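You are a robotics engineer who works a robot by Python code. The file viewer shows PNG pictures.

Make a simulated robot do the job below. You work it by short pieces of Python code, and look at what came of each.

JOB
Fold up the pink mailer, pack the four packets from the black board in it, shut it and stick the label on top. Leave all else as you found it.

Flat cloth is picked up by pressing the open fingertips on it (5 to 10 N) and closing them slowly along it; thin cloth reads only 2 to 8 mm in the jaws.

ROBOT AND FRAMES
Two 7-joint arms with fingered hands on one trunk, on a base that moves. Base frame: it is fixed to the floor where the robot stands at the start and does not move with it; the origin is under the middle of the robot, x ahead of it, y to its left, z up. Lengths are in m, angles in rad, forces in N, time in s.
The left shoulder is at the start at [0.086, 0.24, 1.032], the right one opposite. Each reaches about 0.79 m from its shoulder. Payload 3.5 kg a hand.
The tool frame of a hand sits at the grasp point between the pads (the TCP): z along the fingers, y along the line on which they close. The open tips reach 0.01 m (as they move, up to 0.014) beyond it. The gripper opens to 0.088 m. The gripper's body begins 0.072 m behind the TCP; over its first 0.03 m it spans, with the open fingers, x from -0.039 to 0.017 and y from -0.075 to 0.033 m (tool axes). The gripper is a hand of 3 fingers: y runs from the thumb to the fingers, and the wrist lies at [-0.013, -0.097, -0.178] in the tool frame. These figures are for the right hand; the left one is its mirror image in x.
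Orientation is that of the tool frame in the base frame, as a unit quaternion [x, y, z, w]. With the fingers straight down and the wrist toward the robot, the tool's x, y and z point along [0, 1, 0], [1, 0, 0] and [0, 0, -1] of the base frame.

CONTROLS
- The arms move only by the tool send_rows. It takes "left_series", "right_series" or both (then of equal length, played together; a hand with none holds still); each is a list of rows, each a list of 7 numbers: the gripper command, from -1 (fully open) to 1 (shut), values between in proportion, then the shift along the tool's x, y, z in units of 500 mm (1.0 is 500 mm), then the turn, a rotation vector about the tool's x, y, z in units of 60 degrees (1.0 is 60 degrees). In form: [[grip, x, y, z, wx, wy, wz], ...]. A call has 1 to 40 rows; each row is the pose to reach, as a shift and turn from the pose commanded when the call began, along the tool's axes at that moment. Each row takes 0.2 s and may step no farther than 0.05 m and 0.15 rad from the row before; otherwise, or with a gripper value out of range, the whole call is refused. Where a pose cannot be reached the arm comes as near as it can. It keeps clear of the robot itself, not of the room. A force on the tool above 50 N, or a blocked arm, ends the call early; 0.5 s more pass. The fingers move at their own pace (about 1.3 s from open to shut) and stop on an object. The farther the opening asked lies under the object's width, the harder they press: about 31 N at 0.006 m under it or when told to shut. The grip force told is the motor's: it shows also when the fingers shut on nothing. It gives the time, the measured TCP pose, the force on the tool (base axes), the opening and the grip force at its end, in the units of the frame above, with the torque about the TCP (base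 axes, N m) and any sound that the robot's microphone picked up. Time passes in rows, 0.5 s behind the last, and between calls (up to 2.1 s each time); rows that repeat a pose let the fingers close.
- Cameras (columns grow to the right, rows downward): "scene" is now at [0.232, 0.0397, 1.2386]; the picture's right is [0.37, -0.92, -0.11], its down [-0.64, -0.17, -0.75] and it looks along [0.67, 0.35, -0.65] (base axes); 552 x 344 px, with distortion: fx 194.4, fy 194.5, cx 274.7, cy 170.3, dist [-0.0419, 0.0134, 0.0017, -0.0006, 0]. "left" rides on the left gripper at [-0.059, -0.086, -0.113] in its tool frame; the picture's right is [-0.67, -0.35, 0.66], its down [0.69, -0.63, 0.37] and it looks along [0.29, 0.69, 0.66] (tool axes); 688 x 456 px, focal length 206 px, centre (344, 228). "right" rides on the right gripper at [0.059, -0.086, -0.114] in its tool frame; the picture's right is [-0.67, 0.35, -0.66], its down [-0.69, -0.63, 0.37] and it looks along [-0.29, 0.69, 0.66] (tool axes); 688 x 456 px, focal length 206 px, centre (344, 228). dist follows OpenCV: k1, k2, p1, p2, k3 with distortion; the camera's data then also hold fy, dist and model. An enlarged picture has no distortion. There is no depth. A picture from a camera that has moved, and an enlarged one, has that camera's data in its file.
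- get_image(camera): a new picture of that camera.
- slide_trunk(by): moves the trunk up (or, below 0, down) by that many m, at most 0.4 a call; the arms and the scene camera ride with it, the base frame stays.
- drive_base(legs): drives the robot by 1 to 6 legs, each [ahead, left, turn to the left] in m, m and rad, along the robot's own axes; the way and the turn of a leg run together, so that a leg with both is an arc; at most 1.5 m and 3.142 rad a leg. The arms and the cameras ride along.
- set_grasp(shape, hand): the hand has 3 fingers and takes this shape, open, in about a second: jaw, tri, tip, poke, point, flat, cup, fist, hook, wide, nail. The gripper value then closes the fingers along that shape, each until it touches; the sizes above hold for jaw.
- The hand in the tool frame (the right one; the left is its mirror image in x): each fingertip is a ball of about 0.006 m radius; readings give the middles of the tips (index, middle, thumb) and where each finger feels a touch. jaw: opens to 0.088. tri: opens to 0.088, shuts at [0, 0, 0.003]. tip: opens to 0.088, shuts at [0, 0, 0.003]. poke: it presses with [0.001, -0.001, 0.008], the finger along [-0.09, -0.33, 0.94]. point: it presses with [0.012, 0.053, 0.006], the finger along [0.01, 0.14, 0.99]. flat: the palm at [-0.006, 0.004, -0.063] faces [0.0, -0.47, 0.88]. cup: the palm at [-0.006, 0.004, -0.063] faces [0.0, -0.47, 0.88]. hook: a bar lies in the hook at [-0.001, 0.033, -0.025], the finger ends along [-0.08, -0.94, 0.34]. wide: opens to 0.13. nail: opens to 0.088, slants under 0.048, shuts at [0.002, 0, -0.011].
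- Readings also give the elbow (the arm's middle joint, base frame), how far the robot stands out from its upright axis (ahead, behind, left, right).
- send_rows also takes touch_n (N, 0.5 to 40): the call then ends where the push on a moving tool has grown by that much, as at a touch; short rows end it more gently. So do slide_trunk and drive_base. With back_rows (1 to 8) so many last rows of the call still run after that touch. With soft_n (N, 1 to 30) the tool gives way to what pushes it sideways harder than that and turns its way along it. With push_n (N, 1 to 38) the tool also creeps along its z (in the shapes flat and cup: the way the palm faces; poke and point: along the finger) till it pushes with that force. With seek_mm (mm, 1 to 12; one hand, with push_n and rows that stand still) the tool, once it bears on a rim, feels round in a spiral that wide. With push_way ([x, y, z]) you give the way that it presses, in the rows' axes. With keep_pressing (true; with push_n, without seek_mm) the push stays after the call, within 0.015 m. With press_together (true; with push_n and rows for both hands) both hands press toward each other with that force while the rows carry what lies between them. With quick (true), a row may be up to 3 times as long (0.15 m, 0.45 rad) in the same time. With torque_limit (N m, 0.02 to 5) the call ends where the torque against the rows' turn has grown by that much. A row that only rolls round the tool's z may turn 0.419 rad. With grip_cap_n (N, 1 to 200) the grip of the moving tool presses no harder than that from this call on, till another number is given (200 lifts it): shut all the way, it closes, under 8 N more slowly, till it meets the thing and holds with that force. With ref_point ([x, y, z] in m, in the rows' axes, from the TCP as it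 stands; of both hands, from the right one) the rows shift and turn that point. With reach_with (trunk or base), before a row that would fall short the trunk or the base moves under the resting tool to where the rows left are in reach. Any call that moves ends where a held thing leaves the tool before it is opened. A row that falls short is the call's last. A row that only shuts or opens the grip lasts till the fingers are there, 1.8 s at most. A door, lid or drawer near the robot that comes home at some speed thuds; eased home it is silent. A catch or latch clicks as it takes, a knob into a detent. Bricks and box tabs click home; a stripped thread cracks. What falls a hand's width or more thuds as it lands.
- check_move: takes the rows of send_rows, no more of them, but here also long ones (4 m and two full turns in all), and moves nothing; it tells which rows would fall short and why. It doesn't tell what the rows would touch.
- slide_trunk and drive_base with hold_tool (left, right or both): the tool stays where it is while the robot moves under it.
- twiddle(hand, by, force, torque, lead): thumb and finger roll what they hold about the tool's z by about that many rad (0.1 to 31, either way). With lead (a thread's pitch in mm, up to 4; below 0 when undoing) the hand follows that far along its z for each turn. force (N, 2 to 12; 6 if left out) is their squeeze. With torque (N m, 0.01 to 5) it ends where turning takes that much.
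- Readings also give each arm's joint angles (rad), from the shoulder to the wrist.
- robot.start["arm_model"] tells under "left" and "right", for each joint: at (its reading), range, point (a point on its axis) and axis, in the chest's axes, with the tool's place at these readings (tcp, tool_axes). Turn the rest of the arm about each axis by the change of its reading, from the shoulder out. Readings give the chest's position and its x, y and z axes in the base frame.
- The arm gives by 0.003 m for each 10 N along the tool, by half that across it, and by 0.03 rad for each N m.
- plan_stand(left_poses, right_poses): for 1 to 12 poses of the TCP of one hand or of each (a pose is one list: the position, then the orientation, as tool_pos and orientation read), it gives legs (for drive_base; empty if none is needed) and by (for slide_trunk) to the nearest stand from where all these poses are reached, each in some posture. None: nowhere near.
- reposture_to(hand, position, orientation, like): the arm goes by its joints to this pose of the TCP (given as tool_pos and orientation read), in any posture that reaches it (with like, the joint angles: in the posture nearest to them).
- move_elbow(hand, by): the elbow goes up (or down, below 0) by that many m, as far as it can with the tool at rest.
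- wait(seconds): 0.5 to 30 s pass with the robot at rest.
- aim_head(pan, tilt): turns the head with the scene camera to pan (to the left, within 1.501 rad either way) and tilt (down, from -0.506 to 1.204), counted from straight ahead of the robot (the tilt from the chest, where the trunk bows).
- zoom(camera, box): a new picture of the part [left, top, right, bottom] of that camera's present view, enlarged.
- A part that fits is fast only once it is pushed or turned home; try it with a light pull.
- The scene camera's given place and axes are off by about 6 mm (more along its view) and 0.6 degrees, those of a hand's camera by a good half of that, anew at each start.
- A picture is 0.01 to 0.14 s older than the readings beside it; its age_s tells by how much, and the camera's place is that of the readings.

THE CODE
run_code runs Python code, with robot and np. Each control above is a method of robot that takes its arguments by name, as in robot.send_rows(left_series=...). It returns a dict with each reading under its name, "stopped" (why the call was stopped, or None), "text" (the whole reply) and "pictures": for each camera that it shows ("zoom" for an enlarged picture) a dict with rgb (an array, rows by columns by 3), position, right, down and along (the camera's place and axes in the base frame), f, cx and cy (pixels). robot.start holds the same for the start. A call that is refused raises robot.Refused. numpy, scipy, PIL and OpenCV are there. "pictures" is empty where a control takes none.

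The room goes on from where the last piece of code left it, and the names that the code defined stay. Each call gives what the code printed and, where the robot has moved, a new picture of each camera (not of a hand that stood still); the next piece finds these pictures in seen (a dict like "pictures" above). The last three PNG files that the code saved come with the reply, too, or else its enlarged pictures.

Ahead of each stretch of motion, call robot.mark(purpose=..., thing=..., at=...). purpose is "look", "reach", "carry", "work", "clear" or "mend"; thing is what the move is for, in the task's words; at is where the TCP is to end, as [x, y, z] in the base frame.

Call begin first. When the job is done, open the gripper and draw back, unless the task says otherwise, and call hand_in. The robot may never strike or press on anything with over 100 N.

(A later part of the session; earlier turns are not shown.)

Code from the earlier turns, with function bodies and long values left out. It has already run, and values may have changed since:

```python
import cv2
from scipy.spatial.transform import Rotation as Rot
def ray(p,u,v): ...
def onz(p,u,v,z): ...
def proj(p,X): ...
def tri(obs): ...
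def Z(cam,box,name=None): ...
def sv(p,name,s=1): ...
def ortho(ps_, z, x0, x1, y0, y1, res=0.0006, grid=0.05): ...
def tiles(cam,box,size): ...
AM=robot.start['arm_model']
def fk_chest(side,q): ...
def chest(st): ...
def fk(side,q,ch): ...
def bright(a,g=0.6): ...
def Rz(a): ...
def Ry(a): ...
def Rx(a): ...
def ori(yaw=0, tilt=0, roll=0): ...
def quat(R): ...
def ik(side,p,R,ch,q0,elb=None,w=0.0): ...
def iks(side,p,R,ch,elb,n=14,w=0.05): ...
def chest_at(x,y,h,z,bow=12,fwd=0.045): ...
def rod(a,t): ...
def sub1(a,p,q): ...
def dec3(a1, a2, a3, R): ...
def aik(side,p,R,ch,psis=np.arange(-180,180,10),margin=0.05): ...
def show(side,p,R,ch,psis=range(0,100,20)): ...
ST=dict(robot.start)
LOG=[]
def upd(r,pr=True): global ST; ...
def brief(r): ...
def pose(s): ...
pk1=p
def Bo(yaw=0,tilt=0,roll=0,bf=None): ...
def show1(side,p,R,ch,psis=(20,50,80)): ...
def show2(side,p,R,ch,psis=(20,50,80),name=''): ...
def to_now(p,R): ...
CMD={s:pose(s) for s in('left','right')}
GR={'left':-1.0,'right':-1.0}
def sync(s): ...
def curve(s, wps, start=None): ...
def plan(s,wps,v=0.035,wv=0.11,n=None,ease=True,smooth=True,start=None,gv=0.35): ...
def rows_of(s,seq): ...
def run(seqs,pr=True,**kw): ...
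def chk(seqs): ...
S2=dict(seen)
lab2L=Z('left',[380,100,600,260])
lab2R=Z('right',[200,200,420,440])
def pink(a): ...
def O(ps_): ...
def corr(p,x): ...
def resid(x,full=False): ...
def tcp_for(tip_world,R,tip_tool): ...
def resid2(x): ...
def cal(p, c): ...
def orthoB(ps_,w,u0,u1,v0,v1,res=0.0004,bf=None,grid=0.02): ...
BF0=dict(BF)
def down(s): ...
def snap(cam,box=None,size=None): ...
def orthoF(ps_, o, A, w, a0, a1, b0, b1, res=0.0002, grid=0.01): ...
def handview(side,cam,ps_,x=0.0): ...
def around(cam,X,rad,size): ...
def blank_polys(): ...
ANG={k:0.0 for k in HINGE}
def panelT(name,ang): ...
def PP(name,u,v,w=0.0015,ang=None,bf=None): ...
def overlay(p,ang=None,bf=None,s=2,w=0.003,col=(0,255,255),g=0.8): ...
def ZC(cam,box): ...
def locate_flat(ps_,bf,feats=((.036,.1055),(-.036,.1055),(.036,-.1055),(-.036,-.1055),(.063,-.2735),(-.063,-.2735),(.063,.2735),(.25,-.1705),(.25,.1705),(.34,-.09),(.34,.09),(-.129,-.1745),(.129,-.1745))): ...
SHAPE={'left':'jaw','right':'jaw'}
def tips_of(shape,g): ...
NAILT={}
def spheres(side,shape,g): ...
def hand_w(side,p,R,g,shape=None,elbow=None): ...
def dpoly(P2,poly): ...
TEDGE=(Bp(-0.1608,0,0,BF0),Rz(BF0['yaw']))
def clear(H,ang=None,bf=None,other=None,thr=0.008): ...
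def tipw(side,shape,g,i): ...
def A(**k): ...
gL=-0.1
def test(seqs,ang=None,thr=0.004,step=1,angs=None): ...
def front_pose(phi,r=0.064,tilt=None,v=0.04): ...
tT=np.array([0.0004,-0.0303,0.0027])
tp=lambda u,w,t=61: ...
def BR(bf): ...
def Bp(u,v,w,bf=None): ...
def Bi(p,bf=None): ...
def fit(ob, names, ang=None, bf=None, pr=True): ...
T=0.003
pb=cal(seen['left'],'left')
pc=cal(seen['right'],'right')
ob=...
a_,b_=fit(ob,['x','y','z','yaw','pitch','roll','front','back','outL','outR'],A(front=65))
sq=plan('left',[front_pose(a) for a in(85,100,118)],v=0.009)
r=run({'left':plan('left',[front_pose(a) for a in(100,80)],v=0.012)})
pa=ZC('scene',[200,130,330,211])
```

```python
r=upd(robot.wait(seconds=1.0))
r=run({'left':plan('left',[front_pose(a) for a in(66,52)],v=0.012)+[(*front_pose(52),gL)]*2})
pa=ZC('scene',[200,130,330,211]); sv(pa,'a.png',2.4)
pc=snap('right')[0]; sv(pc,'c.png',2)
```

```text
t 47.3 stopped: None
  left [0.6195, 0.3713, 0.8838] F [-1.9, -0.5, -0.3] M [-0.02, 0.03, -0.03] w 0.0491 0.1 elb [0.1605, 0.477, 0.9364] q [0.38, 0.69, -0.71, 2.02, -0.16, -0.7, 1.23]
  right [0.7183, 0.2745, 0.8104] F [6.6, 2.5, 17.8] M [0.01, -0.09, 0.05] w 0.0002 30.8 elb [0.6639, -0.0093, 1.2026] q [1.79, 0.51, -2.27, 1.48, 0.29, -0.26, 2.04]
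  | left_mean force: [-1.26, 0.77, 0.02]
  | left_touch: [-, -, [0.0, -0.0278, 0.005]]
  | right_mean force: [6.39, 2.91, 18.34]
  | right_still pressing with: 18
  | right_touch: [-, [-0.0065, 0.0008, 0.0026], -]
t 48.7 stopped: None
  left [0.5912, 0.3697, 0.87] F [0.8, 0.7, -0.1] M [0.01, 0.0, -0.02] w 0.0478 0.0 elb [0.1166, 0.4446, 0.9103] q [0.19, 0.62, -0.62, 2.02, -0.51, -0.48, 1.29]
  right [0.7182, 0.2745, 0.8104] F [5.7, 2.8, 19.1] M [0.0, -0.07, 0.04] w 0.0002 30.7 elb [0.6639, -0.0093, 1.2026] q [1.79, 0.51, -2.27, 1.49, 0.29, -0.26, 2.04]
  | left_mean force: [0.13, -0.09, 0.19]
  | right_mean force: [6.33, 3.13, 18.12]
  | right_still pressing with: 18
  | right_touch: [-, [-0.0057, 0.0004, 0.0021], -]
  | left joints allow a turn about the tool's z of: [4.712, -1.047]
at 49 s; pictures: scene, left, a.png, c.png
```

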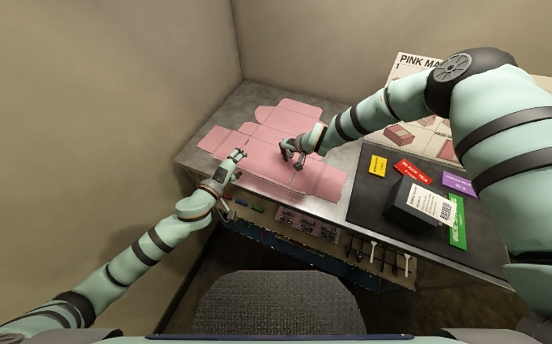

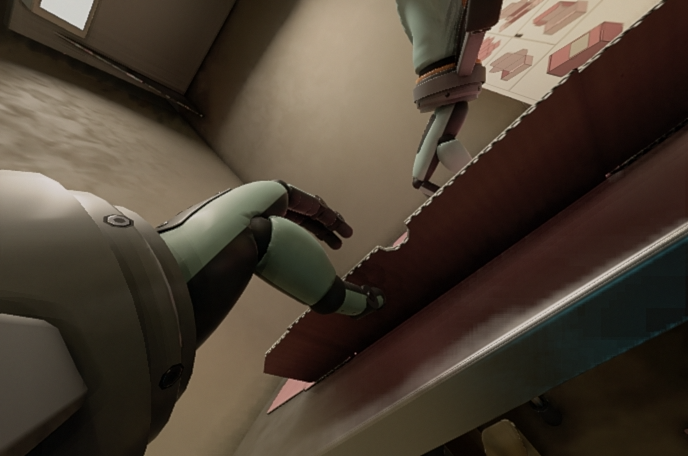

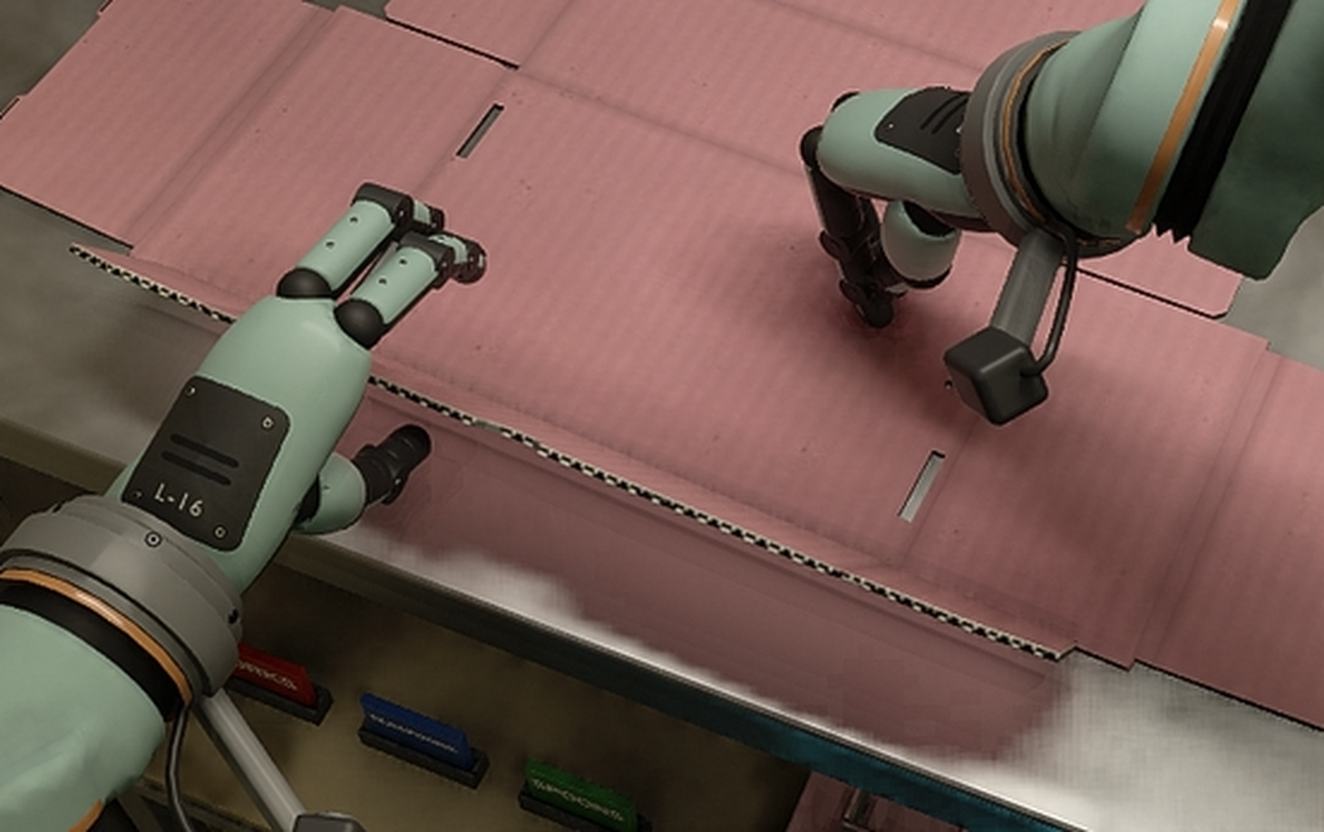

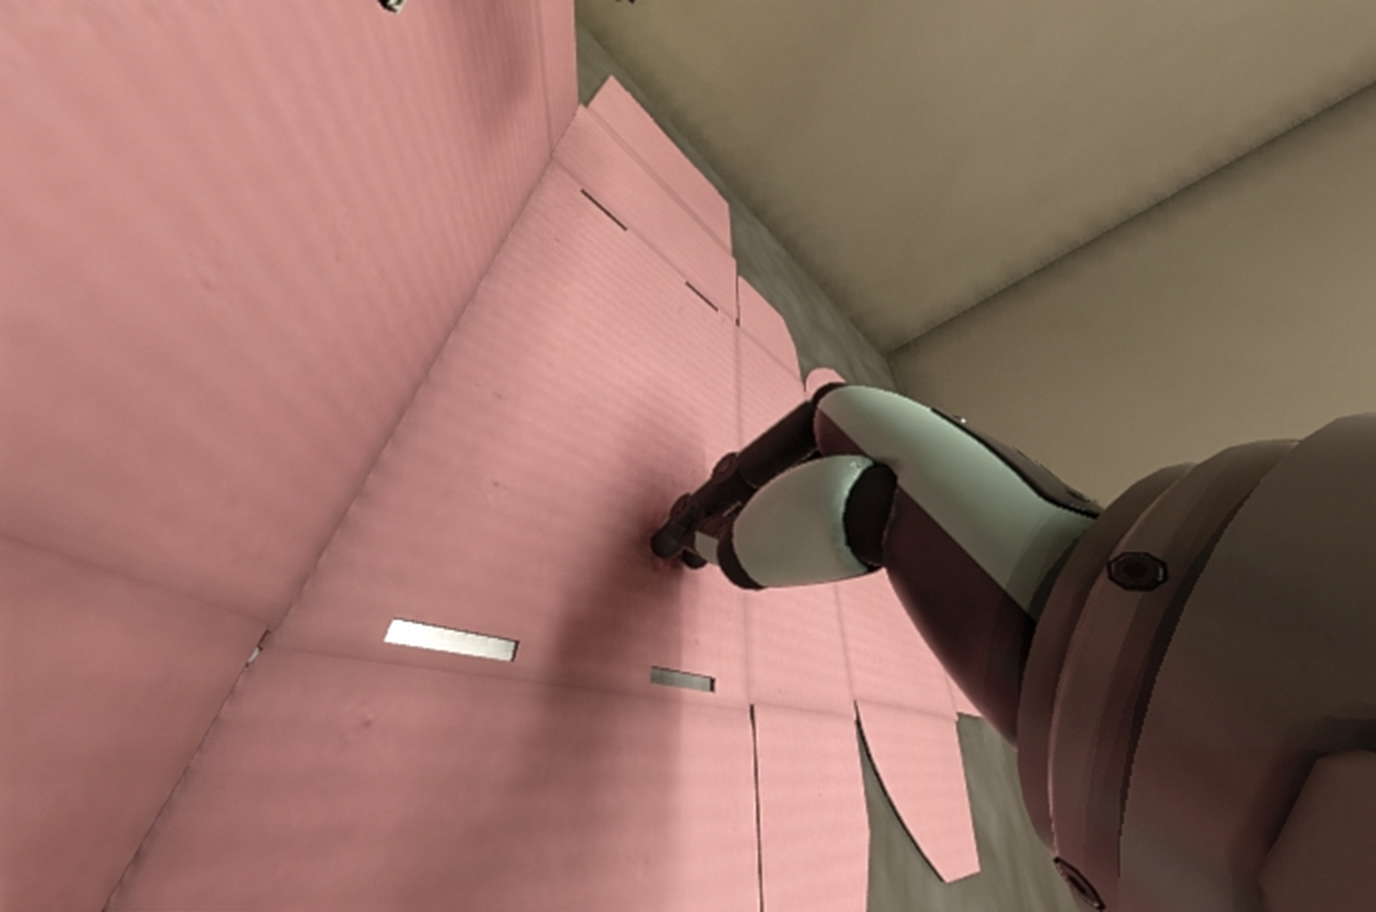

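```python
pb=cal(seen['left'],'left')
ob=[(pa,2.4,'base',.069,.1095,T,518,68),(pa,2.4,'outR',-.0705,-.191,T,1129,665),(pa,2.4,'outR',.0705,-.191,T,1269,343),(pa,2.4,'base',-.036,-.1055,T,921,487),(pa,2.4,'base',.036,.1055,T,480,131),(pa,2.4,'outL',.0705,.191,T,338,5),
(pa,2.4,'earFR',-.129,-.1745,.0015,1060,656),(pa,2.4,'earFL',-.129,.1745,.0015,73,250),(pb,1,'earFL',-.129,.1745,0,264,373),(pb,1,'front',-.147,-.1095,0,577,70),
(pc,2,'base',.069,-.1095,T,752,706),(pc,2,'inL',-.0635,.2735,T,611,75),(pc,2,'dustR',.25,-.1705,T,980,871),(pc,2,'base',-.036,-.1055,T,452,641)]
a_,b_=fit(ob,['x','y','yaw','front'],A(front=58))
BF=b_;ANG['front']=a_['front']
```

```text
{'front': 56.8} {'c': array([0.691, 0.338, 0.8  ]), 'yaw': np.float64(2.3304)} res mm [1.9 0.9 1.5 1.3 1.5 1.5 0.2 0.9 1.4 1.6 2.  3.1 2.2 3.7]
at 49 s; pictures: none, as the robot has not moved
```

```python
c1=cal(pk1,'scene');cL=cal(lab2L,'left');cR=cal(lab2R,'right')
def tr(*o): 
    X,e=tri([(p,(u+.5)/s-.5,(v+.5)/s-.5) for p,s,u,v in o]);print(X.round(4),e);return X
print('label corners')
LA=tr((c1,2.4,431,390),(cL,2,364,482),(cR,2,531,203))
LB=tr((c1,2.4,448,246),(cL,2,265,475),(cR,2,641,222))
LC=tr((c1,2.4,844,515),(cL,2,745,107))
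print(onz(c1,826/2.4,351/2.4,LC[2]))
print('dispenser top')
tr((c1,2.4,331,410),(cL,2,324,582),(cR,2,447,146)); tr((c1,2.4,368,197),(cL,2,192,543)); tr((c1,2.4,716,528),(cL,2,693,212),(cR,2,610,405)); tr((c1,2.4,708,279),(cR,2,760,372))
print('bottom');tr((c1,2.4,291,546),(cL,2,525,779),(cR,2,304,300))
print('green');tr((c1,2.4,1064,733),(cL,2,1186,44),(cR,2,711,882));tr((c1,2.4,913,700),(cL,2,1066,175),(cR,2,623,744))
print('yellow');tr((c1,2.4,111,246),(cL,2,134,843));tr((c1,2.4,243,265),(cL,2,225,735));tr((c1,2.4,113,123),(cL,2,71,802))
print('purple');tr((c1,2.4,1035,335),(cR,2,897,650));tr((c1,2.4,1000,233),(cR,2,915,598))
p=cal(S2['scene'],'scene')
for uv in[(240,158),(187,221)]: print('table corner',(onz(p,*uv,0.8)-TEDGE[0])@TEDGE[1])
sc=snap('scene',[160,60,280,200],92)
sv(bright(orthoB(sc,0.0,-0.2,0.45,0.15,0.45,0.0006,BF0)),'a.png')
```

```text
label corners
[ 0.676 -0.094  0.889] [0.0008, 0.0007, 0.0005]
[ 0.751 -0.102  0.889] [0.001, 0.001, 0.0008]
[ 0.667 -0.209  0.886] [0.0002, 0.0002]
[ 0.742 -0.218  0.886]
dispenser top
[ 0.66  -0.065  0.885] [0.0006, 0.0007, 0.0004]
[ 0.777 -0.079  0.884] [0.0001, 0.0001]
[ 0.647 -0.171  0.886] [0.0017, 0.0006, 0.0012]
[ 0.764 -0.184  0.887] [0.002, 0.002]
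bottom
[ 0.663 -0.067  0.811] [0.0012, 0.001, 0.0021]
green
[ 0.659 -0.283  0.825] [0.0009, 0.0002, 0.0008]
[ 0.656 -0.242  0.826] [0.0014, 0.0008, 0.0012]
yellow
[0.785 0.006 0.824] [0.0006, 0.0006]
[ 0.791 -0.044  0.825] [0.0011, 0.0011]
[0.867 0.01  0.824] [0.0002, 0.0002]
purple
[ 0.85  -0.321  0.825] [0.001, 0.001]
[ 0.907 -0.322  0.827] [0.0009, 0.0009]
table corner [0.544 0.332 0.   ]
table corner [-0.01  0.31  0.  ]
at 49 s; pictures: a.png
```

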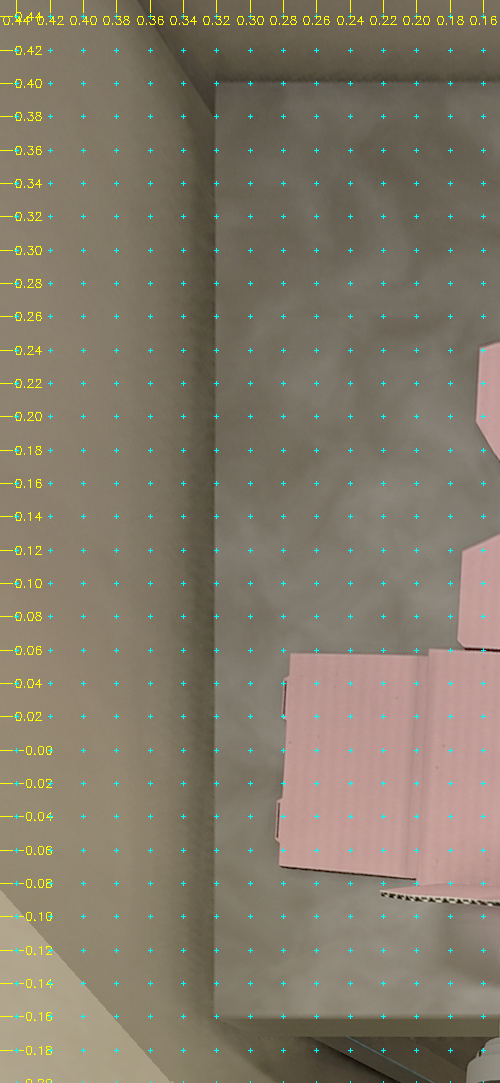

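```python
BOXES={'dispenser':(np.array([0.712,-0.125,0.848]),-6.5,np.array([0.06,0.055,0.04])),'label':(np.array([0.709,-0.156,0.888]),-5,np.array([0.038,0.058,0.002])),
 'board':(np.array([0.79,-0.18,0.813]),5,np.array([0.18,0.215,0.013])),'card':(np.array([1.03,-0.16,0.95]),5,np.array([0.07,0.22,0.16]))}
_clear0=clear
def clear(H,ang=None,bf=None,other=None,thr=0.008):
    res={k:v for k,v in _clear0(H,ang,bf,other,thr).items() if not k.endswith('-wall')}
    n,P,r=H
    def put(k,d,th):
        for i in np.where(d<th)[0]:
            key=f'{n[i]}-{k}';res[key]=min(res.get(key,99),int(round(d[i]*1000)))
    put('wall',0.33-((P-TEDGE[0])@TEDGE[1])[:,1]-r,0.02)
    for k,(c,y,h) in BOXES.items():
        put(k,np.linalg.norm(np.maximum(np.abs((P-c)@Rz(y))-h,0),axis=1)-r,0.015)
    return res
def pitched(bf,beta):
    b={'c':bf['c'].copy(),'yaw':bf['yaw'],'pitch':-beta};piv=Bp(-0.069,0,0,bf);b['c']=b['c']+piv-Bp(-0.069,0,0,b);return b
bf3={'c':Bp(-0.055,0,0),'yaw':4.5}
ch=chest(ST)
NAILT['point']=lambda g:np.array([[.012,.052,.0005],[-.0078,-.0027,-.038],[.0047,-.003,-.033]])
def lid_pose(phi,yaw,tilt,tip,r=0.245,v=-0.08,bf=None,piv=0.069,off=0.0085):
    a=np.radians(phi);X=Bp(piv+r*np.cos(a)+off*np.sin(a),v,0.0015+r*np.sin(a)-off*np.cos(a),bf);R=Bo(yaw,tilt,0,bf)
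    return tcp_for(X,R,tip),R
for shp,tip,sched in(('jaw',np.array([0,0.002,0.002]),((25,62,72),(45,66,68),(70,75,62),(100,80,52),(130,75,42),(150,70,35),(168,65,30))),('point',np.array([.012,.052,.0005]),((25,62,50),(45,66,48),(70,75,45),(100,80,35),(130,75,20),(150,70,10),(168,65,5)))):
  print(shp)
  for phi,yw,tl in sched:
    p_,R_=lid_pose(phi,yw,tl,tip,bf=bf3)
    sols=aik('right',p_,R_,ch,(30,60,90,120));el=[e for a,q,e in sols if a==60]
    print(phi,p_,clear(hand_w('right',p_,R_,1,shp,el[0] if el else None),A(back=phi,front=min(57,57-(phi-158)*2.8)),bf3))
    show2('right',p_,R_,ch,(30,60,90))
Rl=Bo(-5,22,0,bf3);pl_=Bp(-0.015,0.205,0.011,bf3)
for phi in(60,100,130,145,155,162,170): print(phi,clear(hand_w('left',pl_,Rl,1),A(back=phi,front=min(57,57-(phi-158)*2.8)),bf3,thr=0.012))
```

```text
jaw
25 [0.935 0.277 0.896] {'thumb1-lid': 8, 'thumb2-lid': 8, 'index2-tuck': -7, 'middle2-tuck': -7, 'thumb2-tuck': 4, 'thumb1-dustR': 3, 'palm-dustR': 2, 'flange-dustR': 5, 'cam-dustR': -1, 'wrist-table': 3, 'wrist-board': 1}
           -1 none
           1 none
45 [0.889 0.273 0.968] {'index2-tuck': -7, 'middle1-tuck': 5, 'middle2-tuck': -8, 'thumb2-tuck': -1}
           -1 30 [ 0.9  0.3 -0.2  0.8  2.7 -0.7 -1.8] | 60 [ 1.   0.5 -0.7  0.8 -2.8 -0.7 -2.2] | 90 [ 1.2  0.6 -1.2  0.8 -2.  -0.8 -2.5]
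           1 30 [ 0.9  0.3 -0.2  0.8 -0.8  0.7  1. ] | 60 [ 1.   0.5 -0.7  0.8  0.   0.7  0.6] | 90 [ 1.2  0.6 -1.2  0.8  0.7  0.8  0.3]
70 [0.802 0.266 1.028] {'index1-tuck': 3, 'index2-tuck': -7, 'middle1-tuck': -4, 'middle2-tuck': -4, 'thumb2-tuck': -3}
           -1 30 [ 0.7  0.4 -0.2  1.4  2.  -0.6 -1. ] | 60 [ 0.9  0.7 -0.6  1.4  2.8 -0.3 -1.6] | 90 [ 1.2  0.9 -1.2  1.4 -2.  -0.5 -2.6]
           1 30 [ 0.7  0.4 -0.2  1.4 -1.5  0.6  1.8] | 60 [ 0.9  0.7 -0.6  1.4 -0.5  0.3  1.3] | 90 [ 1.2  0.9 -1.2  1.4  0.9  0.5  0.3]
100 [0.677 0.256 1.044] {'index1-tuck': -4, 'index2-tuck': -4, 'thumb2-tuck': -5}
           -1 30 [ 0.6  0.4 -0.3  2.   1.4 -0.8 -0.2] | 60 [ 0.8  0.8 -0.6  2.   1.2 -0.4  0.1] | 90 [ 1.2  1.1 -1.2  2.  -0.8 -0.2  2.2]
           1 30 [ 0.6  0.4 -0.3  2.  -2.2  0.8  2.5] | 90 [ 1.2  1.1 -1.2  2.   2.3  0.2 -1. ]
130 [0.56  0.247 0.995] {'index2-tuck': -1, 'thumb2-tuck': -5}
           -1 30 [ 0.4  0.4 -0.5  2.3  0.7 -1.   0.4] | 60 [ 0.7  0.8 -0.9  2.3  0.4 -0.8  1. ] | 90 [ 1.2  1.  -1.4  2.3  0.  -0.8  1.8]
           1 90 [ 1.2  1.  -1.4  2.3  2.7  0.8 -1.8]
150 [0.503 0.242 0.932] {'index2-tuck': 1, 'middle2-tuck': 7, 'thumb2-tuck': -5}
           -1 30 [ 0.3  0.4 -0.8  2.4  0.3 -1.1  0.8] | 60 [ 0.8  0.7 -1.2  2.4  0.2 -1.2  1.4] | 90 [ 1.3  0.8 -1.6  2.4  0.1 -1.3  2. ]
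           1 60 [ 0.8  0.7 -1.2  2.4  2.7  1.2 -2.4] | 90 [ 1.3  0.8 -1.6  2.4  2.5  1.3 -1.9]
168 [0.473 0.24  0.861] {'index2-tuck': 2, 'middle2-tuck': 4, 'thumb2-tuck': -5}
           -1 30 [ 0.3  0.4 -1.1  2.3  0.  -1.2  1. ] | 60 [ 0.8  0.6 -1.4  2.3  0.  -1.3  1.6] | 90 [ 1.3  0.6 -1.8  2.3  0.1 -1.6  2.2]
           1 30 [ 0.3  0.4 -1.1  2.3  2.5  1.2 -2.7] | 60 [ 0.8  0.6 -1.4  2.3  2.4  1.3 -2.3] | 90 [ 1.3  0.6 -1.8  2.3  2.4  1.6 -1.9]
point
25 [0.934 0.243 0.858] {'index1-tuck': 5, 'index2-tuck': -7, 'thumb1-dustR': 5}
           -1 none
           1 none
45 [0.89  0.238 0.93 ] {'index1-tuck': 4, 'index2-tuck': -7, 'thumb1-dustR': 7}
           -1 30 [ 0.8  0.4 -0.2  1.   1.9 -0.7 -1.1] | 60 [ 0.9  0.6 -0.7  1.   2.5 -0.4 -1.4] | 90 [ 1.1  0.8 -1.2  1.  -2.6 -0.4 -2.2]
           1 30 [ 0.8  0.4 -0.2  1.  -1.6  0.7  1.7] | 60 [ 0.9  0.6 -0.7  1.  -0.8  0.4  1.5] | 90 [ 1.1  0.8 -1.2  1.   0.4  0.4  0.8]
70 [0.808 0.23  0.992] {'index1-tuck': -1, 'index2-tuck': -9}
           -1 30 [ 0.7  0.5 -0.1  1.5  1.7 -0.9 -0.5] | 60 [ 0.8  0.8 -0.6  1.5  1.9 -0.5 -0.7]
           1 30 [ 0.7  0.5 -0.1  1.5 -2.   0.9  2.1] | 60 [ 0.8  0.8 -0.6  1.5 -1.5  0.5  2.2] | 90 [ 1.1  1.  -1.1  1.5 -0.   0.2  1.3]
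100 [0.685 0.215 1.015] {'index1-tuck': 2, 'index2-tuck': 0}
           -1 30 [ 0.6  0.5 -0.2  2.   1.4 -1.3  0.1] | 60 [ 0.7  0.9 -0.5  2.   1.4 -0.8  0.2] | 90 [ 1.2  1.2 -1.1  2.   1.1 -0.3  0.5]
           1 30 [ 0.6  0.5 -0.2  2.  -2.4  1.3  2.5] | 60 [ 0.7  0.9 -0.5  2.  -2.2  0.8  2.9] | 90 [ 1.2  1.2 -1.1  2.  -2.2  0.3 -2.8]
130 [0.564 0.199 0.977] {'index2-tuck': 1}
           -1 30 [ 0.5  0.4 -0.4  2.4  1.2 -1.7  0.7] | 60 [ 0.8  0.8 -0.7  2.4  1.  -1.3  0.9] | 90 [ 1.3  1.1 -1.2  2.4  0.8 -1.   1.3]
           1 60 [ 0.8  0.8 -0.7  2.4 -2.8  1.3 -2.9] | 90 [ 1.3  1.1 -1.2  2.4 -2.8  1.  -2.3]
150 [0.502 0.193 0.923] {'index2-tuck': 1}
           -1 30 [ 0.5  0.4 -0.7  2.4  1.  -1.9  1. ] | 60 [ 0.8  0.7 -1.   2.4  1.  -1.7  1.3] | 90 [ 1.3  0.8 -1.4  2.4  0.9 -1.4  1.7]
           1 30 [ 0.5  0.4 -0.7  2.4  2.9  1.9  2.9]
168 [0.467 0.19  0.857] {'index2-tuck': 1}
           -1 30 [ 0.4  0.4 -1.   2.4  0.7 -1.8  1.1] | 60 [ 0.8  0.6 -1.3  2.4  0.8 -1.7  1.6] | 90 [ 1.3  0.6 -1.6  2.4  0.8 -1.5  2. ]
           1 60 [ 0.8  0.6 -1.3  2.4  2.9  1.7 -2.6]
60 {'index2-outL': 5, 'thumb2-outL': 8, 'index2-stripL': 2, 'middle2-stripL': 11, 'thumb2-stripL': 2, 'index2-inL': 2, 'middle2-inL': 1, 'thumb2-inL': -3, 'index2-table': 5, 'middle2-table': 4, 'thumb2-table': 0}
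100 {'index2-outL': 5, 'thumb2-outL': 8, 'index2-stripL': 2, 'middle2-stripL': 11, 'thumb2-stripL': 2, 'index2-inL': 2, 'middle2-inL': 1, 'thumb2-inL': -3, 'index2-table': 5, 'middle2-table': 4, 'thumb2-table': 0}
130 {'index2-outL': 5, 'thumb2-outL': 8, 'index2-stripL': 2, 'middle2-stripL': 11, 'thumb2-stripL': 2, 'index2-inL': 2, 'middle2-inL': 1, 'thumb2-inL': -3, 'index2-table': 5, 'middle2-table': 4, 'thumb2-table': 0}
145 {'index2-outL': 5, 'thumb2-outL': 8, 'index2-stripL': 2, 'middle2-stripL': 11, 'thumb2-stripL': 2, 'index2-inL': 2, 'middle2-inL': 1, 'thumb2-inL': -3, 'index2-table': 5, 'middle2-table': 4, 'thumb2-table': 0}
155 {'index2-outL': 5, 'thumb2-outL': 8, 'index2-stripL': 2, 'middle2-stripL': 11, 'thumb2-stripL': 2, 'index2-inL': 2, 'middle2-inL': 1, 'thumb2-inL': -3, 'index2-table': 5, 'middle2-table': 4, 'thumb2-table': 0}
162 {'index2-outL': 5, 'thumb2-outL': 8, 'index2-stripL': 2, 'middle2-stripL': 11, 'thumb2-stripL': 2, 'index2-inL': 2, 'middle2-inL': 1, 'thumb2-inL': -3, 'index2-table': 5, 'middle2-table': 4, 'thumb2-table': 0}
170 {'index2-outL': 5, 'thumb2-outL': 8, 'index2-stripL': 2, 'middle2-stripL': 11, 'thumb2-stripL': 2, 'index2-inL': 2, 'middle2-inL': 1, 'thumb2-inL': -3, 'index2-table': 5, 'middle2-table': 4, 'thumb2-table': 0}
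at 49 s; pictures: none, as the robot has not moved
```

```python
def wall_pinch(alpha,tilt,r=0.062,v=0.033,bf=None):
    a=np.radians(alpha);X=Bp(-0.069-r*np.cos(a),v,0.0015+r*np.sin(a),bf);R=Bo(0,tilt,0,bf)
    return tcp_for(X,R,[0,0,0.003]),R
PT=np.array([.012,.052,.0005])
sync('right');sync('left')
Rw=Bo(50,48,0,bf3); wait_tip=Bp(0.275,-0.14,0.125,bf3); pw=tcp_for(wait_tip,Rw,PT)
show2('right',pw,Rw,ch,(30,60,90)); show2('right',tcp_for(Bp(0.278,-0.078,0.12,bf3),Rw,PT),Rw,ch,(30,60,90))
print(clear(hand_w('right',pw,Rw,1,'point'),A(front=5),pitched(bf3,24),thr=0.02))
sr=plan('right',[(CMD['right'][0]+[0.005,-0.005,0.04],CMD['right'][1],0.9),(pw+[-0.04,0,0.03],Bo(55,35),0.8),(pw,Rw,0.8)])
pp_,Rp_=wall_pinch(ANG['front'],36)
sl=plan('left',[(pp_,Rp_,0.2)],n=8)
test({'left':sl,'right':sr}); chk({'left':sl,'right':sr})
```

```text
-1 30 [ 0.6  0.4 -0.1  1.2  1.6 -0.4 -1. ] | 60 [ 0.7  0.7 -0.6  1.2  2.7 -0.1 -1.8]
           1 30 [ 0.6  0.4 -0.1  1.2 -1.7  0.4  2. ] | 60 [ 0.7  0.7 -0.6  1.2 -0.4  0.1  1.3] | 90 [ 1.   0.9 -1.2  1.2  1.4  0.3 -0.3]
           -1 30 [ 0.8  0.3 -0.2  1.   1.7 -0.3 -1.1] | 60 [ 0.9  0.6 -0.7  1.  -2.6 -0.1 -2.7] | 90 [ 1.1  0.7 -1.3  1.  -1.4 -0.4  3. ]
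           1 30 [ 0.8  0.3 -0.2  1.  -1.6  0.3  1.9] | 60 [ 0.9  0.6 -0.7  1.   0.5  0.1  0.4] | 90 [ 1.1  0.7 -1.3  1.   1.5  0.4 -0.4]
{'index1-dustR': 17}
near: {}
check: 11 every row is in reach
left fingertips at the last pose, as now bent (base frame): [[0.61, 0.363, 0.871], [0.61, 0.377, 0.871], [0.56, 0.366, 0.835]]
right fingertips at the last pose, as now bent (base frame): [[0.902, 0.181, 0.872], [0.916, 0.177, 0.876], [0.911, 0.183, 0.881]]
at 49 s; pictures: scene
```

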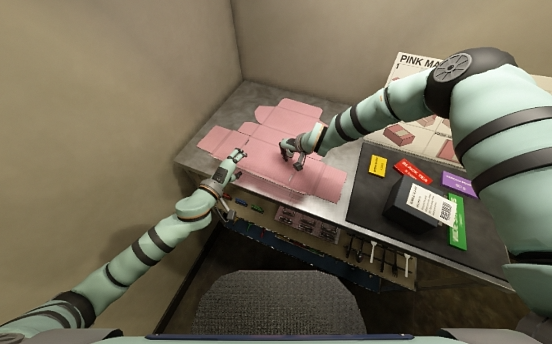

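```python
robot.mark(purpose='reach',thing='front wall and lid of the pink mailer',at=pp_.tolist())
run({'left':sl,'right':sr},False)
upd(robot.set_grasp(shape='point',hand='right'),False);SHAPE['right']='point';GR['right']=-1
r=run({'left':[(pp_,Rp_,1)]},grip_cap_n=10); print(r['left_fingertips'],r['right_fingertips'])
g_=pp_+Rz(4)@np.array([-0.056,-0.003,0])
robot.mark(purpose='work',thing='pink mailer (slide it nearer)',at=g_.tolist())
r=run({'left':plan('left',[(g_,Rp_)],v=0.012)})
sc=snap('scene',[170,90,370,230],100)
BF=locate_flat(sc,{'c':Bp(-0.055,0,0),'yaw':3.5}); print(BF)
sv(overlay(ZC('scene',[170,90,370,225]),s=2.4),'a.png')
```

```text
t 54.8 stopped: None
  left [0.5848, 0.367, 0.8576] F [0.3, -0.2, -0.6] M [-0.02, 0.01, 0.0] w 0.004 0.1 elb [0.1372, 0.4912, 0.9524] q [0.35, 0.78, -0.76, 2.09, -0.06, -0.74, 1.23]
  right [0.9095, 0.1792, 0.8808] F [0.3, -0.4, 0.2] M [-0.01, 0.01, -0.02] w 0.0806 0.0 elb [0.5863, -0.1767, 0.95] q [0.6, 0.54, -0.31, 1.26, -1.54, 0.26, 2.04]
  | left joints allow a turn about the tool's z of: [4.887, -1.222]
  | the right forearm leant on something, up to 8 N
  | stops so far: 1
[[-0.0051, 0.008, 0.0026], [0.0086, 0.005, 0.0034], [0.0, -0.0106, 0.0032]] [[0.0119, 0.0525, -0.0004], [-0.0079, -0.0057, -0.0486], [0.0155, 0.0256, -0.0229]]
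t 56.5 stopped: None
  left [0.5308, 0.3599, 0.8561] F [0.6, 1.5, -0.6] M [0.01, -0.02, 0.01] w 0.001 9.8 elb [0.0826, 0.4837, 0.9562] q [0.17, 0.85, -0.71, 2.24, -0.14, -0.73, 1.23]
  right [0.9095, 0.1792, 0.8808] F [0.0, -0.7, 0.2] M [-0.03, 0.02, 0.01] w 0.0806 0.1 elb [0.5863, -0.1767, 0.95] q [0.6, 0.54, -0.31, 1.26, -1.54, 0.26, 2.04]
  | left_touch: [[-0.0044, 0.0006, 0.0026], [0.0088, -0.0006, 0.0033], [0.0005, -0.0028, 0.0026]]
  | left joints allow a turn about the tool's z of: [4.014, -1.222]
  | the right forearm leant on something, up to 9 N
  | stops so far: 1
n 11 shift [ 0.003 -0.     1.112] res mm 21.7
{'c': array([0.639, 0.336, 0.8  ]), 'yaw': np.float64(4.611830241457408)}
at 56 s; pictures: scene, right, left, a.png
```

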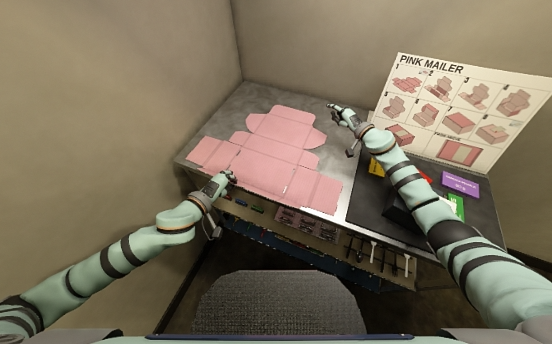

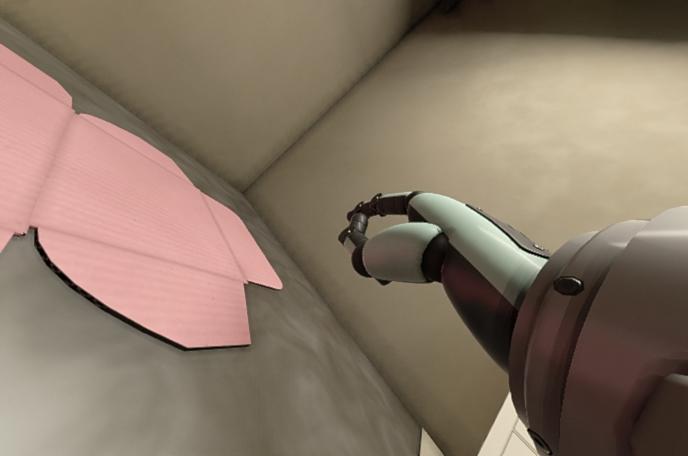

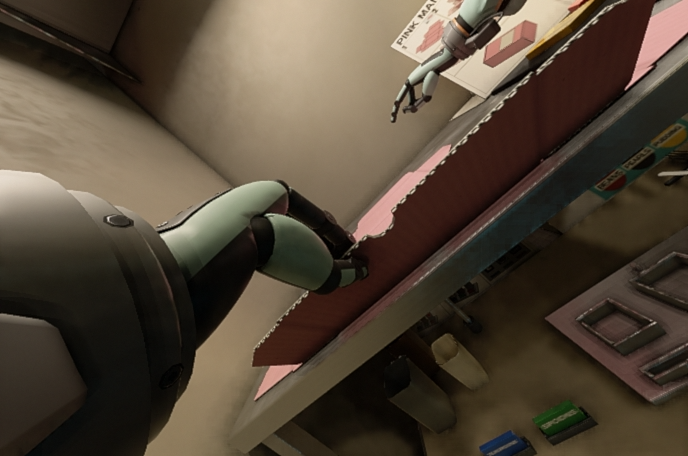

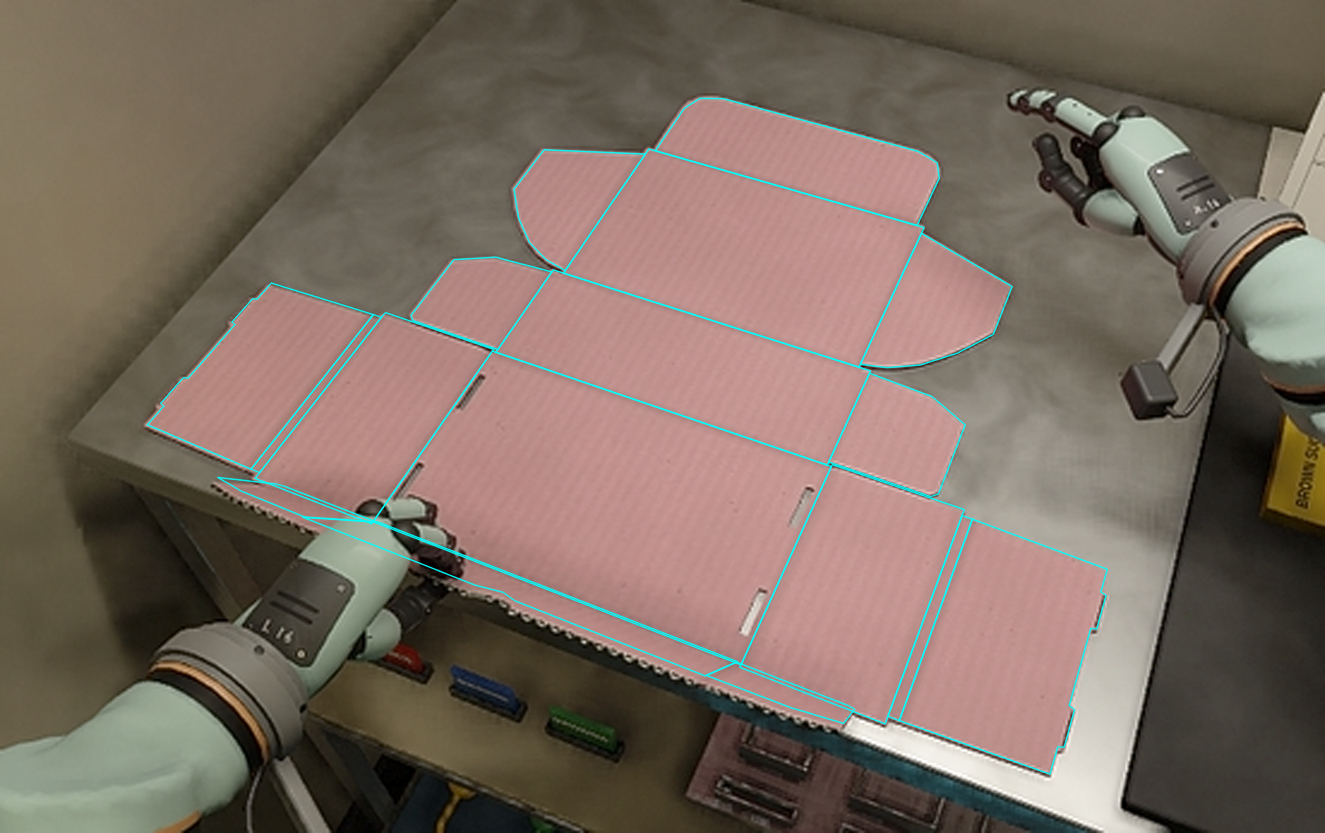

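```python
for r in LOG[-4:]: print([l for l in r['text'].split('\n') if 'leant' in l or 'stop' in l or 'sound' in l])
robot.mark(purpose='mend',thing='right forearm off the label dispenser',at=list(ST['right_tool_pos']))
r=upd(robot.move_elbow(hand='right',by=0.12))
pd=ZC('scene',[355,140,500,250]); im=cv2.resize(pd['rgb'],None,fx=2.4,fy=2.4,interpolation=cv2.INTER_CUBIC)
for X in [LA,LB,LC,[0.742,-0.218,0.886],[0.66,-0.065,0.885],[0.777,-0.079,0.884],[0.647,-0.171,0.886],[0.785,0.006,0.824],[0.659,-0.283,0.825]]:
    uv=proj(pd,X)[0]*2.4; cv2.drawMarker(im,(int(uv[0]),int(uv[1])),(0,255,255),cv2.MARKER_CROSS,12,1)
sv(im,'a.png')
```

```text
['the right forearm leant on something, up to 19 N', 'stops so far: 1', 'stopped in row 11 (right hand): the arm was blocked (forearm on something outside); the commanded pose is now the measured one']
['the right forearm leant on something, up to 7 N', 'stops so far: 1']
['the right forearm leant on something, up to 8 N', 'stops so far: 1']
['the right forearm leant on something, up to 9 N', 'stops so far: 1']
t 58.4 stopped: None
  left [0.5312, 0.3598, 0.8562] F [0.2, 0.1, -0.3] M [0.02, -0.03, 0.0] w 0.0002 9.9 elb [0.0826, 0.4837, 0.9562] q [0.17, 0.85, -0.71, 2.24, -0.14, -0.74, 1.23]
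  right [0.9093, 0.1797, 0.8804] F [-0.7, -0.4, 0.1] M [-0.01, -0.02, 0.0] w 0.0806 0.1 elb [0.6175, -0.2011, 0.9887] q [0.71, 0.75, -0.68, 1.27, 0.52, 0.07, 0.4]
  | left_touch: [[-0.0053, -0.0002, 0.0026], [0.0091, -0.0006, 0.003], [0.0003, -0.0039, 0.0022]]
  | right hand out of reach, approached as far as the arm can: row 1
  | the right forearm leant on something, up to 8 N
  | stops so far: 1
at 58 s; pictures: scene, a.png
```

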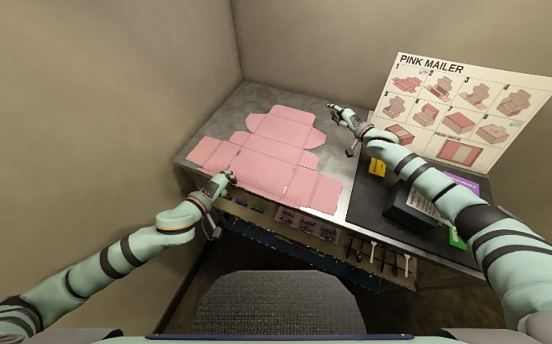

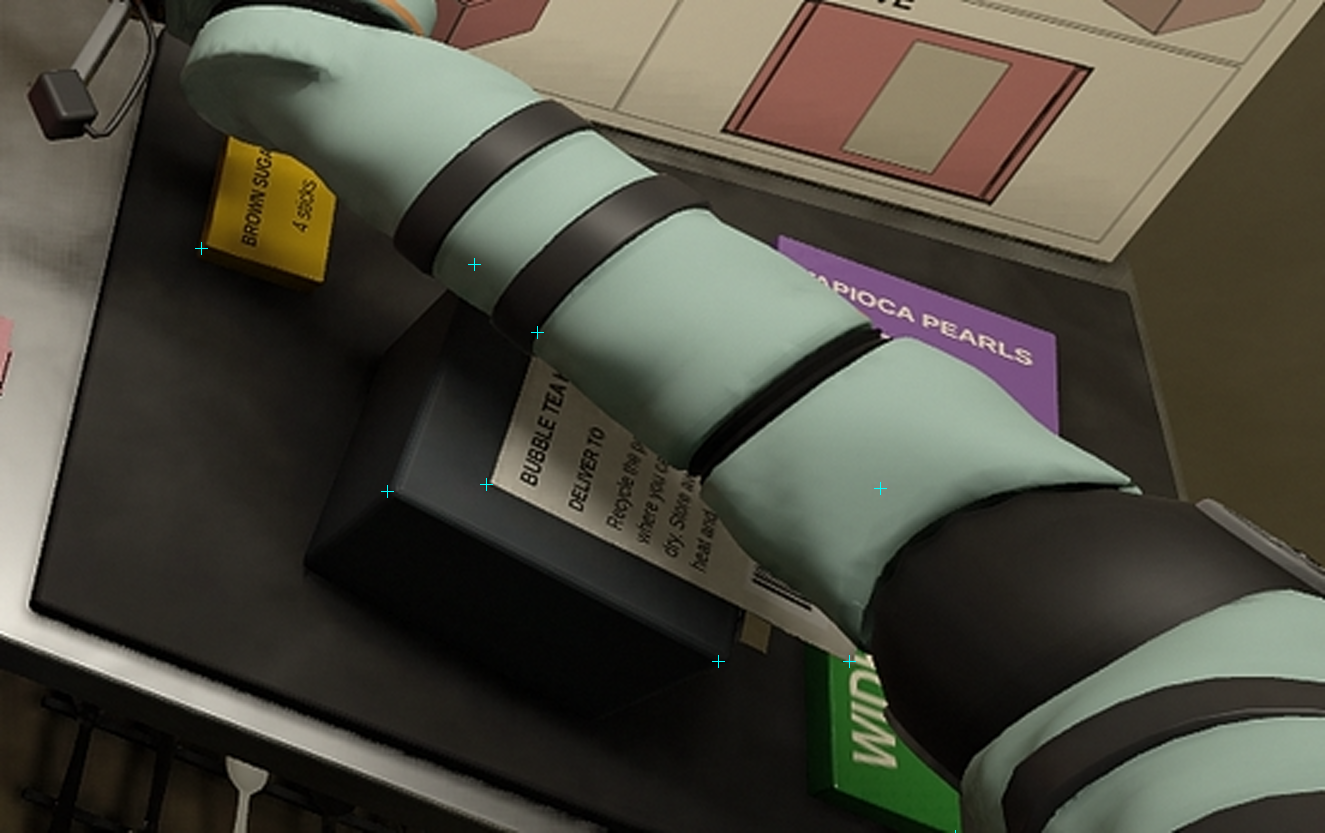

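```python
def jac(side,q,ch):
    p,R,pts,ax=fk(side,q,ch);return p,R,np.vstack([np.cross(ax,p-pts).T,ax.T]),pts
def emul(side,q,seq,ch,gain=0.0,W=None,sub=3,damp=1e-4,qn=None,p0=None):
    q=np.array(q,float);out=[];lo,hi=np.array(AM[side]['range']).T;W=np.ones(7) if W is None else W
    pp,RR_,_,_=jac(side,q,ch);off=(pp-p0) if p0 is not None else 0
    qn=(lo+hi)/2 if qn is None else qn
    for p,R,*_ in seq:
        p=p+off;dR=Rot.from_matrix(R@RR_.T).as_rotvec()
        for k in range(1,sub+1):
            pt=pp+(p-pp)*k/sub;Rt=Rot.from_rotvec(dR*k/sub).as_matrix()@RR_
            for it in range(2):
                a,B,J,pts=jac(side,q,ch);e=np.r_[pt-a,Rot.from_matrix(Rt@B.T).as_rotvec()]
                Jp=(J/W).T@np.linalg.inv((J/W)@J.T+damp*np.eye(6))
                q=np.clip(q+Jp@e+(np.eye(7)-Jp@J)@(gain*(qn-q)),lo,hi)
        pp,RR_=p,R;out.append(q.copy())
    return np.array(out)
def lp(r,s): return np.array(r[s+'_tool_pos']),Rot.from_quat(r[s+'_orientation']).as_matrix()
cases=[]
for i in range(1,len(LOG)):
    a,b=LOG[i-1],LOG[i]
    if abs(a['robot x, y, heading'][2]-b['robot x, y, heading'][2])>0.05 or i==1: continue
    for s in('left','right'):
        dq=np.abs(np.array(a[s+'_joint angles'])-b[s+'_joint angles']).max()
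        if dq>0.3: cases.append((i,s))
for i,s in cases:
    a,b=LOG[i-1],LOG[i];chh=chest(b)
    sq=plan(s,[lp(b,s)],start=lp(a,s));
    print(i,s,'true',np.round(b[s+'_joint angles'],2),np.round(b[s+'_elbow'],2))
    for gain in(0,0.01):
        q=emul(s,a[s+'_joint angles'],sq,chh,gain,p0=lp(a,s)[0])[-1];print('      ',gain,q.round(2),fk(s,q,chh)[2][3].round(2))
```

```text
3 left true [ 0.71  0.51 -0.82  2.01  0.18 -1.39  1.43] [0.25 0.34 0.95]
       0 [-1.15  2.57  1.04  2.11  0.47 -1.59  2.82] [0.24 0.42 1.29]
       0.01 [-1.15  2.57  1.03  2.11  0.47 -1.59  2.83] [0.24 0.42 1.29]
8 left true [ 0.39  0.6  -0.92  2.08  0.02 -1.29  1.45] [0.17 0.45 0.92]
       0 [ 0.42  0.61 -0.95  2.09  0.03 -1.3   1.49] [0.18 0.46 0.92]
       0.01 [ 0.27  0.49 -0.78  2.08  0.01 -1.22  1.24] [0.15 0.41 0.9 ]
9 left true [ 0.96  0.35 -0.76  1.41  0.88 -1.47  1.06] [0.35 0.43 0.99]
       0 [ 0.98  0.37 -0.8   1.41  0.9  -1.45  1.09] [0.35 0.44 1.  ]
       0.01 [ 0.9   0.27 -0.63  1.41  0.81 -1.52  0.98] [0.35 0.41 0.97]
14 left true [-0.24 -0.04 -0.11  1.81 -1.19  0.49  0.89] [0.08 0.22 0.87]
       0 [-0.24 -0.08 -0.08  1.81 -1.26  0.54  0.92] [0.09 0.22 0.87]
       0.01 [-0.21  0.14 -0.25  1.81 -0.66  0.33  0.57] [0.06 0.27 0.87]
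14 right true [ 1.82  0.51 -2.31  1.43  0.26 -0.16  2.04] [ 0.66 -0.01  1.22]
       0 [ 1.83  0.5  -2.33  1.43  0.19 -0.15  2.14] [ 0.66 -0.01  1.22]
       0.01 [ 1.74  0.58 -2.15  1.43  0.82 -0.22  1.39] [ 0.67 -0.03  1.2 ]
16 left true [ 0.01  0.43 -0.49  1.97 -0.88 -0.25  1.31] [0.08 0.37 0.88]
       0 [ 0.05  0.5  -0.55  1.97 -0.98 -0.33  1.52] [0.09 0.4  0.89]
       0.01 [ 0.02  0.44 -0.5   1.96 -0.9  -0.26  1.36] [0.09 0.38 0.89]
18 left true [ 0.34  0.65 -0.7   2.04 -0.24 -0.72  1.25] [0.15 0.47 0.93]
       0 [ 0.34  0.64 -0.69  2.03 -0.23 -0.72  1.24] [0.15 0.46 0.92]
       0.01 [ 0.31  0.6  -0.65  2.03 -0.2  -0.7   1.15] [0.15 0.45 0.92]
19 left true [ 0.62  0.68 -0.8   1.88  0.17 -0.84  1.18] [0.22 0.5  0.96]
       0 [ 0.62  0.69 -0.8   1.89  0.17 -0.84  1.18] [0.22 0.49 0.96]
       0.01 [ 0.58  0.65 -0.75  1.89  0.19 -0.83  1.1 ] [0.22 0.49 0.95]
20 left true [ 0.38  0.69 -0.71  2.02 -0.16 -0.7   1.23] [0.16 0.48 0.94]
       0 [ 0.39  0.69 -0.71  2.02 -0.15 -0.69  1.23] [0.16 0.48 0.94]
       0.01 [ 0.35  0.65 -0.66  2.02 -0.11 -0.68  1.13] [0.16 0.47 0.93]
22 left true [ 0.19  0.62 -0.62  2.02 -0.51 -0.48  1.29] [0.12 0.44 0.91]
       0 [ 0.19  0.62 -0.61  2.02 -0.5  -0.48  1.27] [0.11 0.44 0.91]
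       0.01 [ 0.16  0.58 -0.58  2.02 -0.43 -0.45  1.16] [0.11 0.43 0.9 ]
23 left true [ 0.35  0.78 -0.76  2.09 -0.07 -0.74  1.23] [0.14 0.49 0.95]
       0 [ 0.36  0.78 -0.77  2.08 -0.07 -0.74  1.23] [0.14 0.49 0.95]
       0.01 [ 0.29  0.71 -0.68  2.08  0.01 -0.72  1.07] [0.13 0.47 0.93]
23 right true [ 0.6   0.54 -0.31  1.26 -1.54  0.26  2.05] [ 0.59 -0.18  0.95]
       0 [ 0.62  0.6  -0.4   1.27 -1.44  0.2   2.06] [ 0.59 -0.18  0.96]
       0.01 [ 0.69  0.72 -0.62  1.27 -0.37  0.06  1.25] [ 0.61 -0.2   0.98]
27 right true [ 0.71  0.75 -0.68  1.27  0.52  0.07  0.4 ] [ 0.62 -0.2   0.99]
       0 [ 0.6   0.55 -0.32  1.26 -1.55  0.26  2.07] [ 0.59 -0.18  0.95]
       0.01 [ 0.61  0.57 -0.36  1.26 -1.49  0.23  2.06] [ 0.59 -0.18  0.95]
at 58 s; pictures: none, as the robot has not moved
```

```python
NAILT['point']=lambda g:np.array([[.012,.0525,-.0004],[-.0079,-.0057,-.0486],[.0155,.0256,-.0229]])
PT=np.array([.012,.0525,-.0004])
def arm_w(side,p,R,g,q,ch,shape=None):
    n,P,r=hand_w(side,p,R,g,shape);_,_,pts,ax=fk(side,q,ch)
    a=pts[5];b=pts[4]+(pts[4]-pts[5])*0.45
    ex=[a+(b-a)*t for t in np.linspace(.12,1,9)]+[pts[3]]+[pts[3]+(pts[1]-pts[3])*t for t in(.25,.5)]
    return n+['forearm']*9+['elbow']*3,np.vstack([P,ex]),np.r_[r,[.052]*9,[.058]*3]
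def test(seqs,ang=None,thr=0.004,step=1,angs=None,bf=None,bfs=None,q0=None,ignore=()):
    n=max(len(q) for q in seqs.values());worst={};ch=chest(ST)
    Q={s:emul(s,(q0 or {}).get(s,ST[s+'_joint angles']),seqs[s],ch,sub=2,p0=None if q0 else pose(s)[0]) for s in seqs}
    for i in range(0,n,step):
        H={}
        for s in('left','right'):
            if s in seqs: j=min(i,len(seqs[s])-1);H[s]=arm_w(s,*seqs[s][j],Q[s][j],ch)
            else: H[s]=arm_w(s,*CMD[s],GR[s],np.array(ST[s+'_joint angles']),ch)
        for s in seqs:
            for k,d in clear(H[s],angs[min(i,len(angs)-1)] if angs else ang,bfs[min(i,len(bfs)-1)] if bfs else bf,other=H['left' if s=='right' else 'right'],thr=thr).items():
                k=s[0]+':'+k
                if d<worst.get(k,(99,))[0] and not any(g in k for g in ignore): worst[k]=(d,i)
    print('near:',worst)
    for s in seqs:
        lo,hi=np.array(AM[s]['range']).T;m=np.minimum(Q[s]-lo,hi-Q[s]);E=np.array([fk(s,q,ch)[2][3] for q in Q[s]])
        print(' ',s,'n',len(seqs[s]),'end q',Q[s][-1].round(2),'elbow',E[-1].round(2),'limit margin',m.min().round(2),'j',m.min(0).argmin()+1,'max dq',np.abs(np.diff(Q[s],axis=0)).max().round(2) if len(Q[s])>1 else 0,'elb zmin',E[:,2].min().round(2))
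    return Q
class Stop(Exception): pass
_run0=run
def run(seqs,pr=True,**kw):
    r=_run0(seqs,pr,**kw)
    odd=[l for l in r['text'].split('\n') if any(w in l for w in('leant','out of reach','sound','heard','click','thud'))]
    if not pr and (odd or r['stopped']): print('  ##',odd,r['stopped'])
    if any('leant' in l for l in odd) or (r['stopped'] and 'touch_n' not in kw): raise Stop(str(odd)+str(r['stopped']))
    return r
sync('right')
a0=np.degrees(np.arctan2(*((lambda q:(q[2]-0.0015,-0.069-q[0]))(Bi(CMD['left'][0]+CMD['left'][1]@[0,0,.003])))));q=Bi(CMD['left'][0]+CMD['left'][1]@[0,0,.003]);print(a0,q,np.hypot(q[0]+.069,q[2]-.0015))
rr=np.hypot(q[0]+.069,q[2]-.0015)
als=[45,32,20,8]
sl=plan('left',[wall_pinch(a,np.interp(a,[8,57],[64,36]),rr,q[1]) for a in als],v=0.009,wv=0.07)
test({'left':sl},angs=[A(front=a) for a in np.linspace(55,8,len(sl))],ignore=('2-front',))
print(clear(arm_w('right',*CMD['right'],-1,np.array(ST['right_joint angles']),chest(ST)),A(front=5),pitched(BF,22),thr=0.02))
print(clear(arm_w('right',*CMD['right'],-1,np.array(ST['right_joint angles']),chest(ST)),A(front=5),pitched(BF,12),thr=0.02))
```

```text
54.80761662933098 [-0.106  0.033  0.053] 0.06345992590998972
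near: {}
  left n 9 end q [-0.33 -0.03 -0.08  1.84 -1.09  0.66  0.73] elbow [0.06 0.22 0.88] limit margin 0.27 j 4 max dq 0.33 elb zmin 0.88
{'index1-dustR': 16, 'index2-dustR': 19, 'thumb2-dustR': 10, 'forearm-dispenser': 6, 'forearm-label': 9}
{'forearm-dispenser': 6, 'forearm-label': 9}
at 58 s; pictures: none, as the robot has not moved
```

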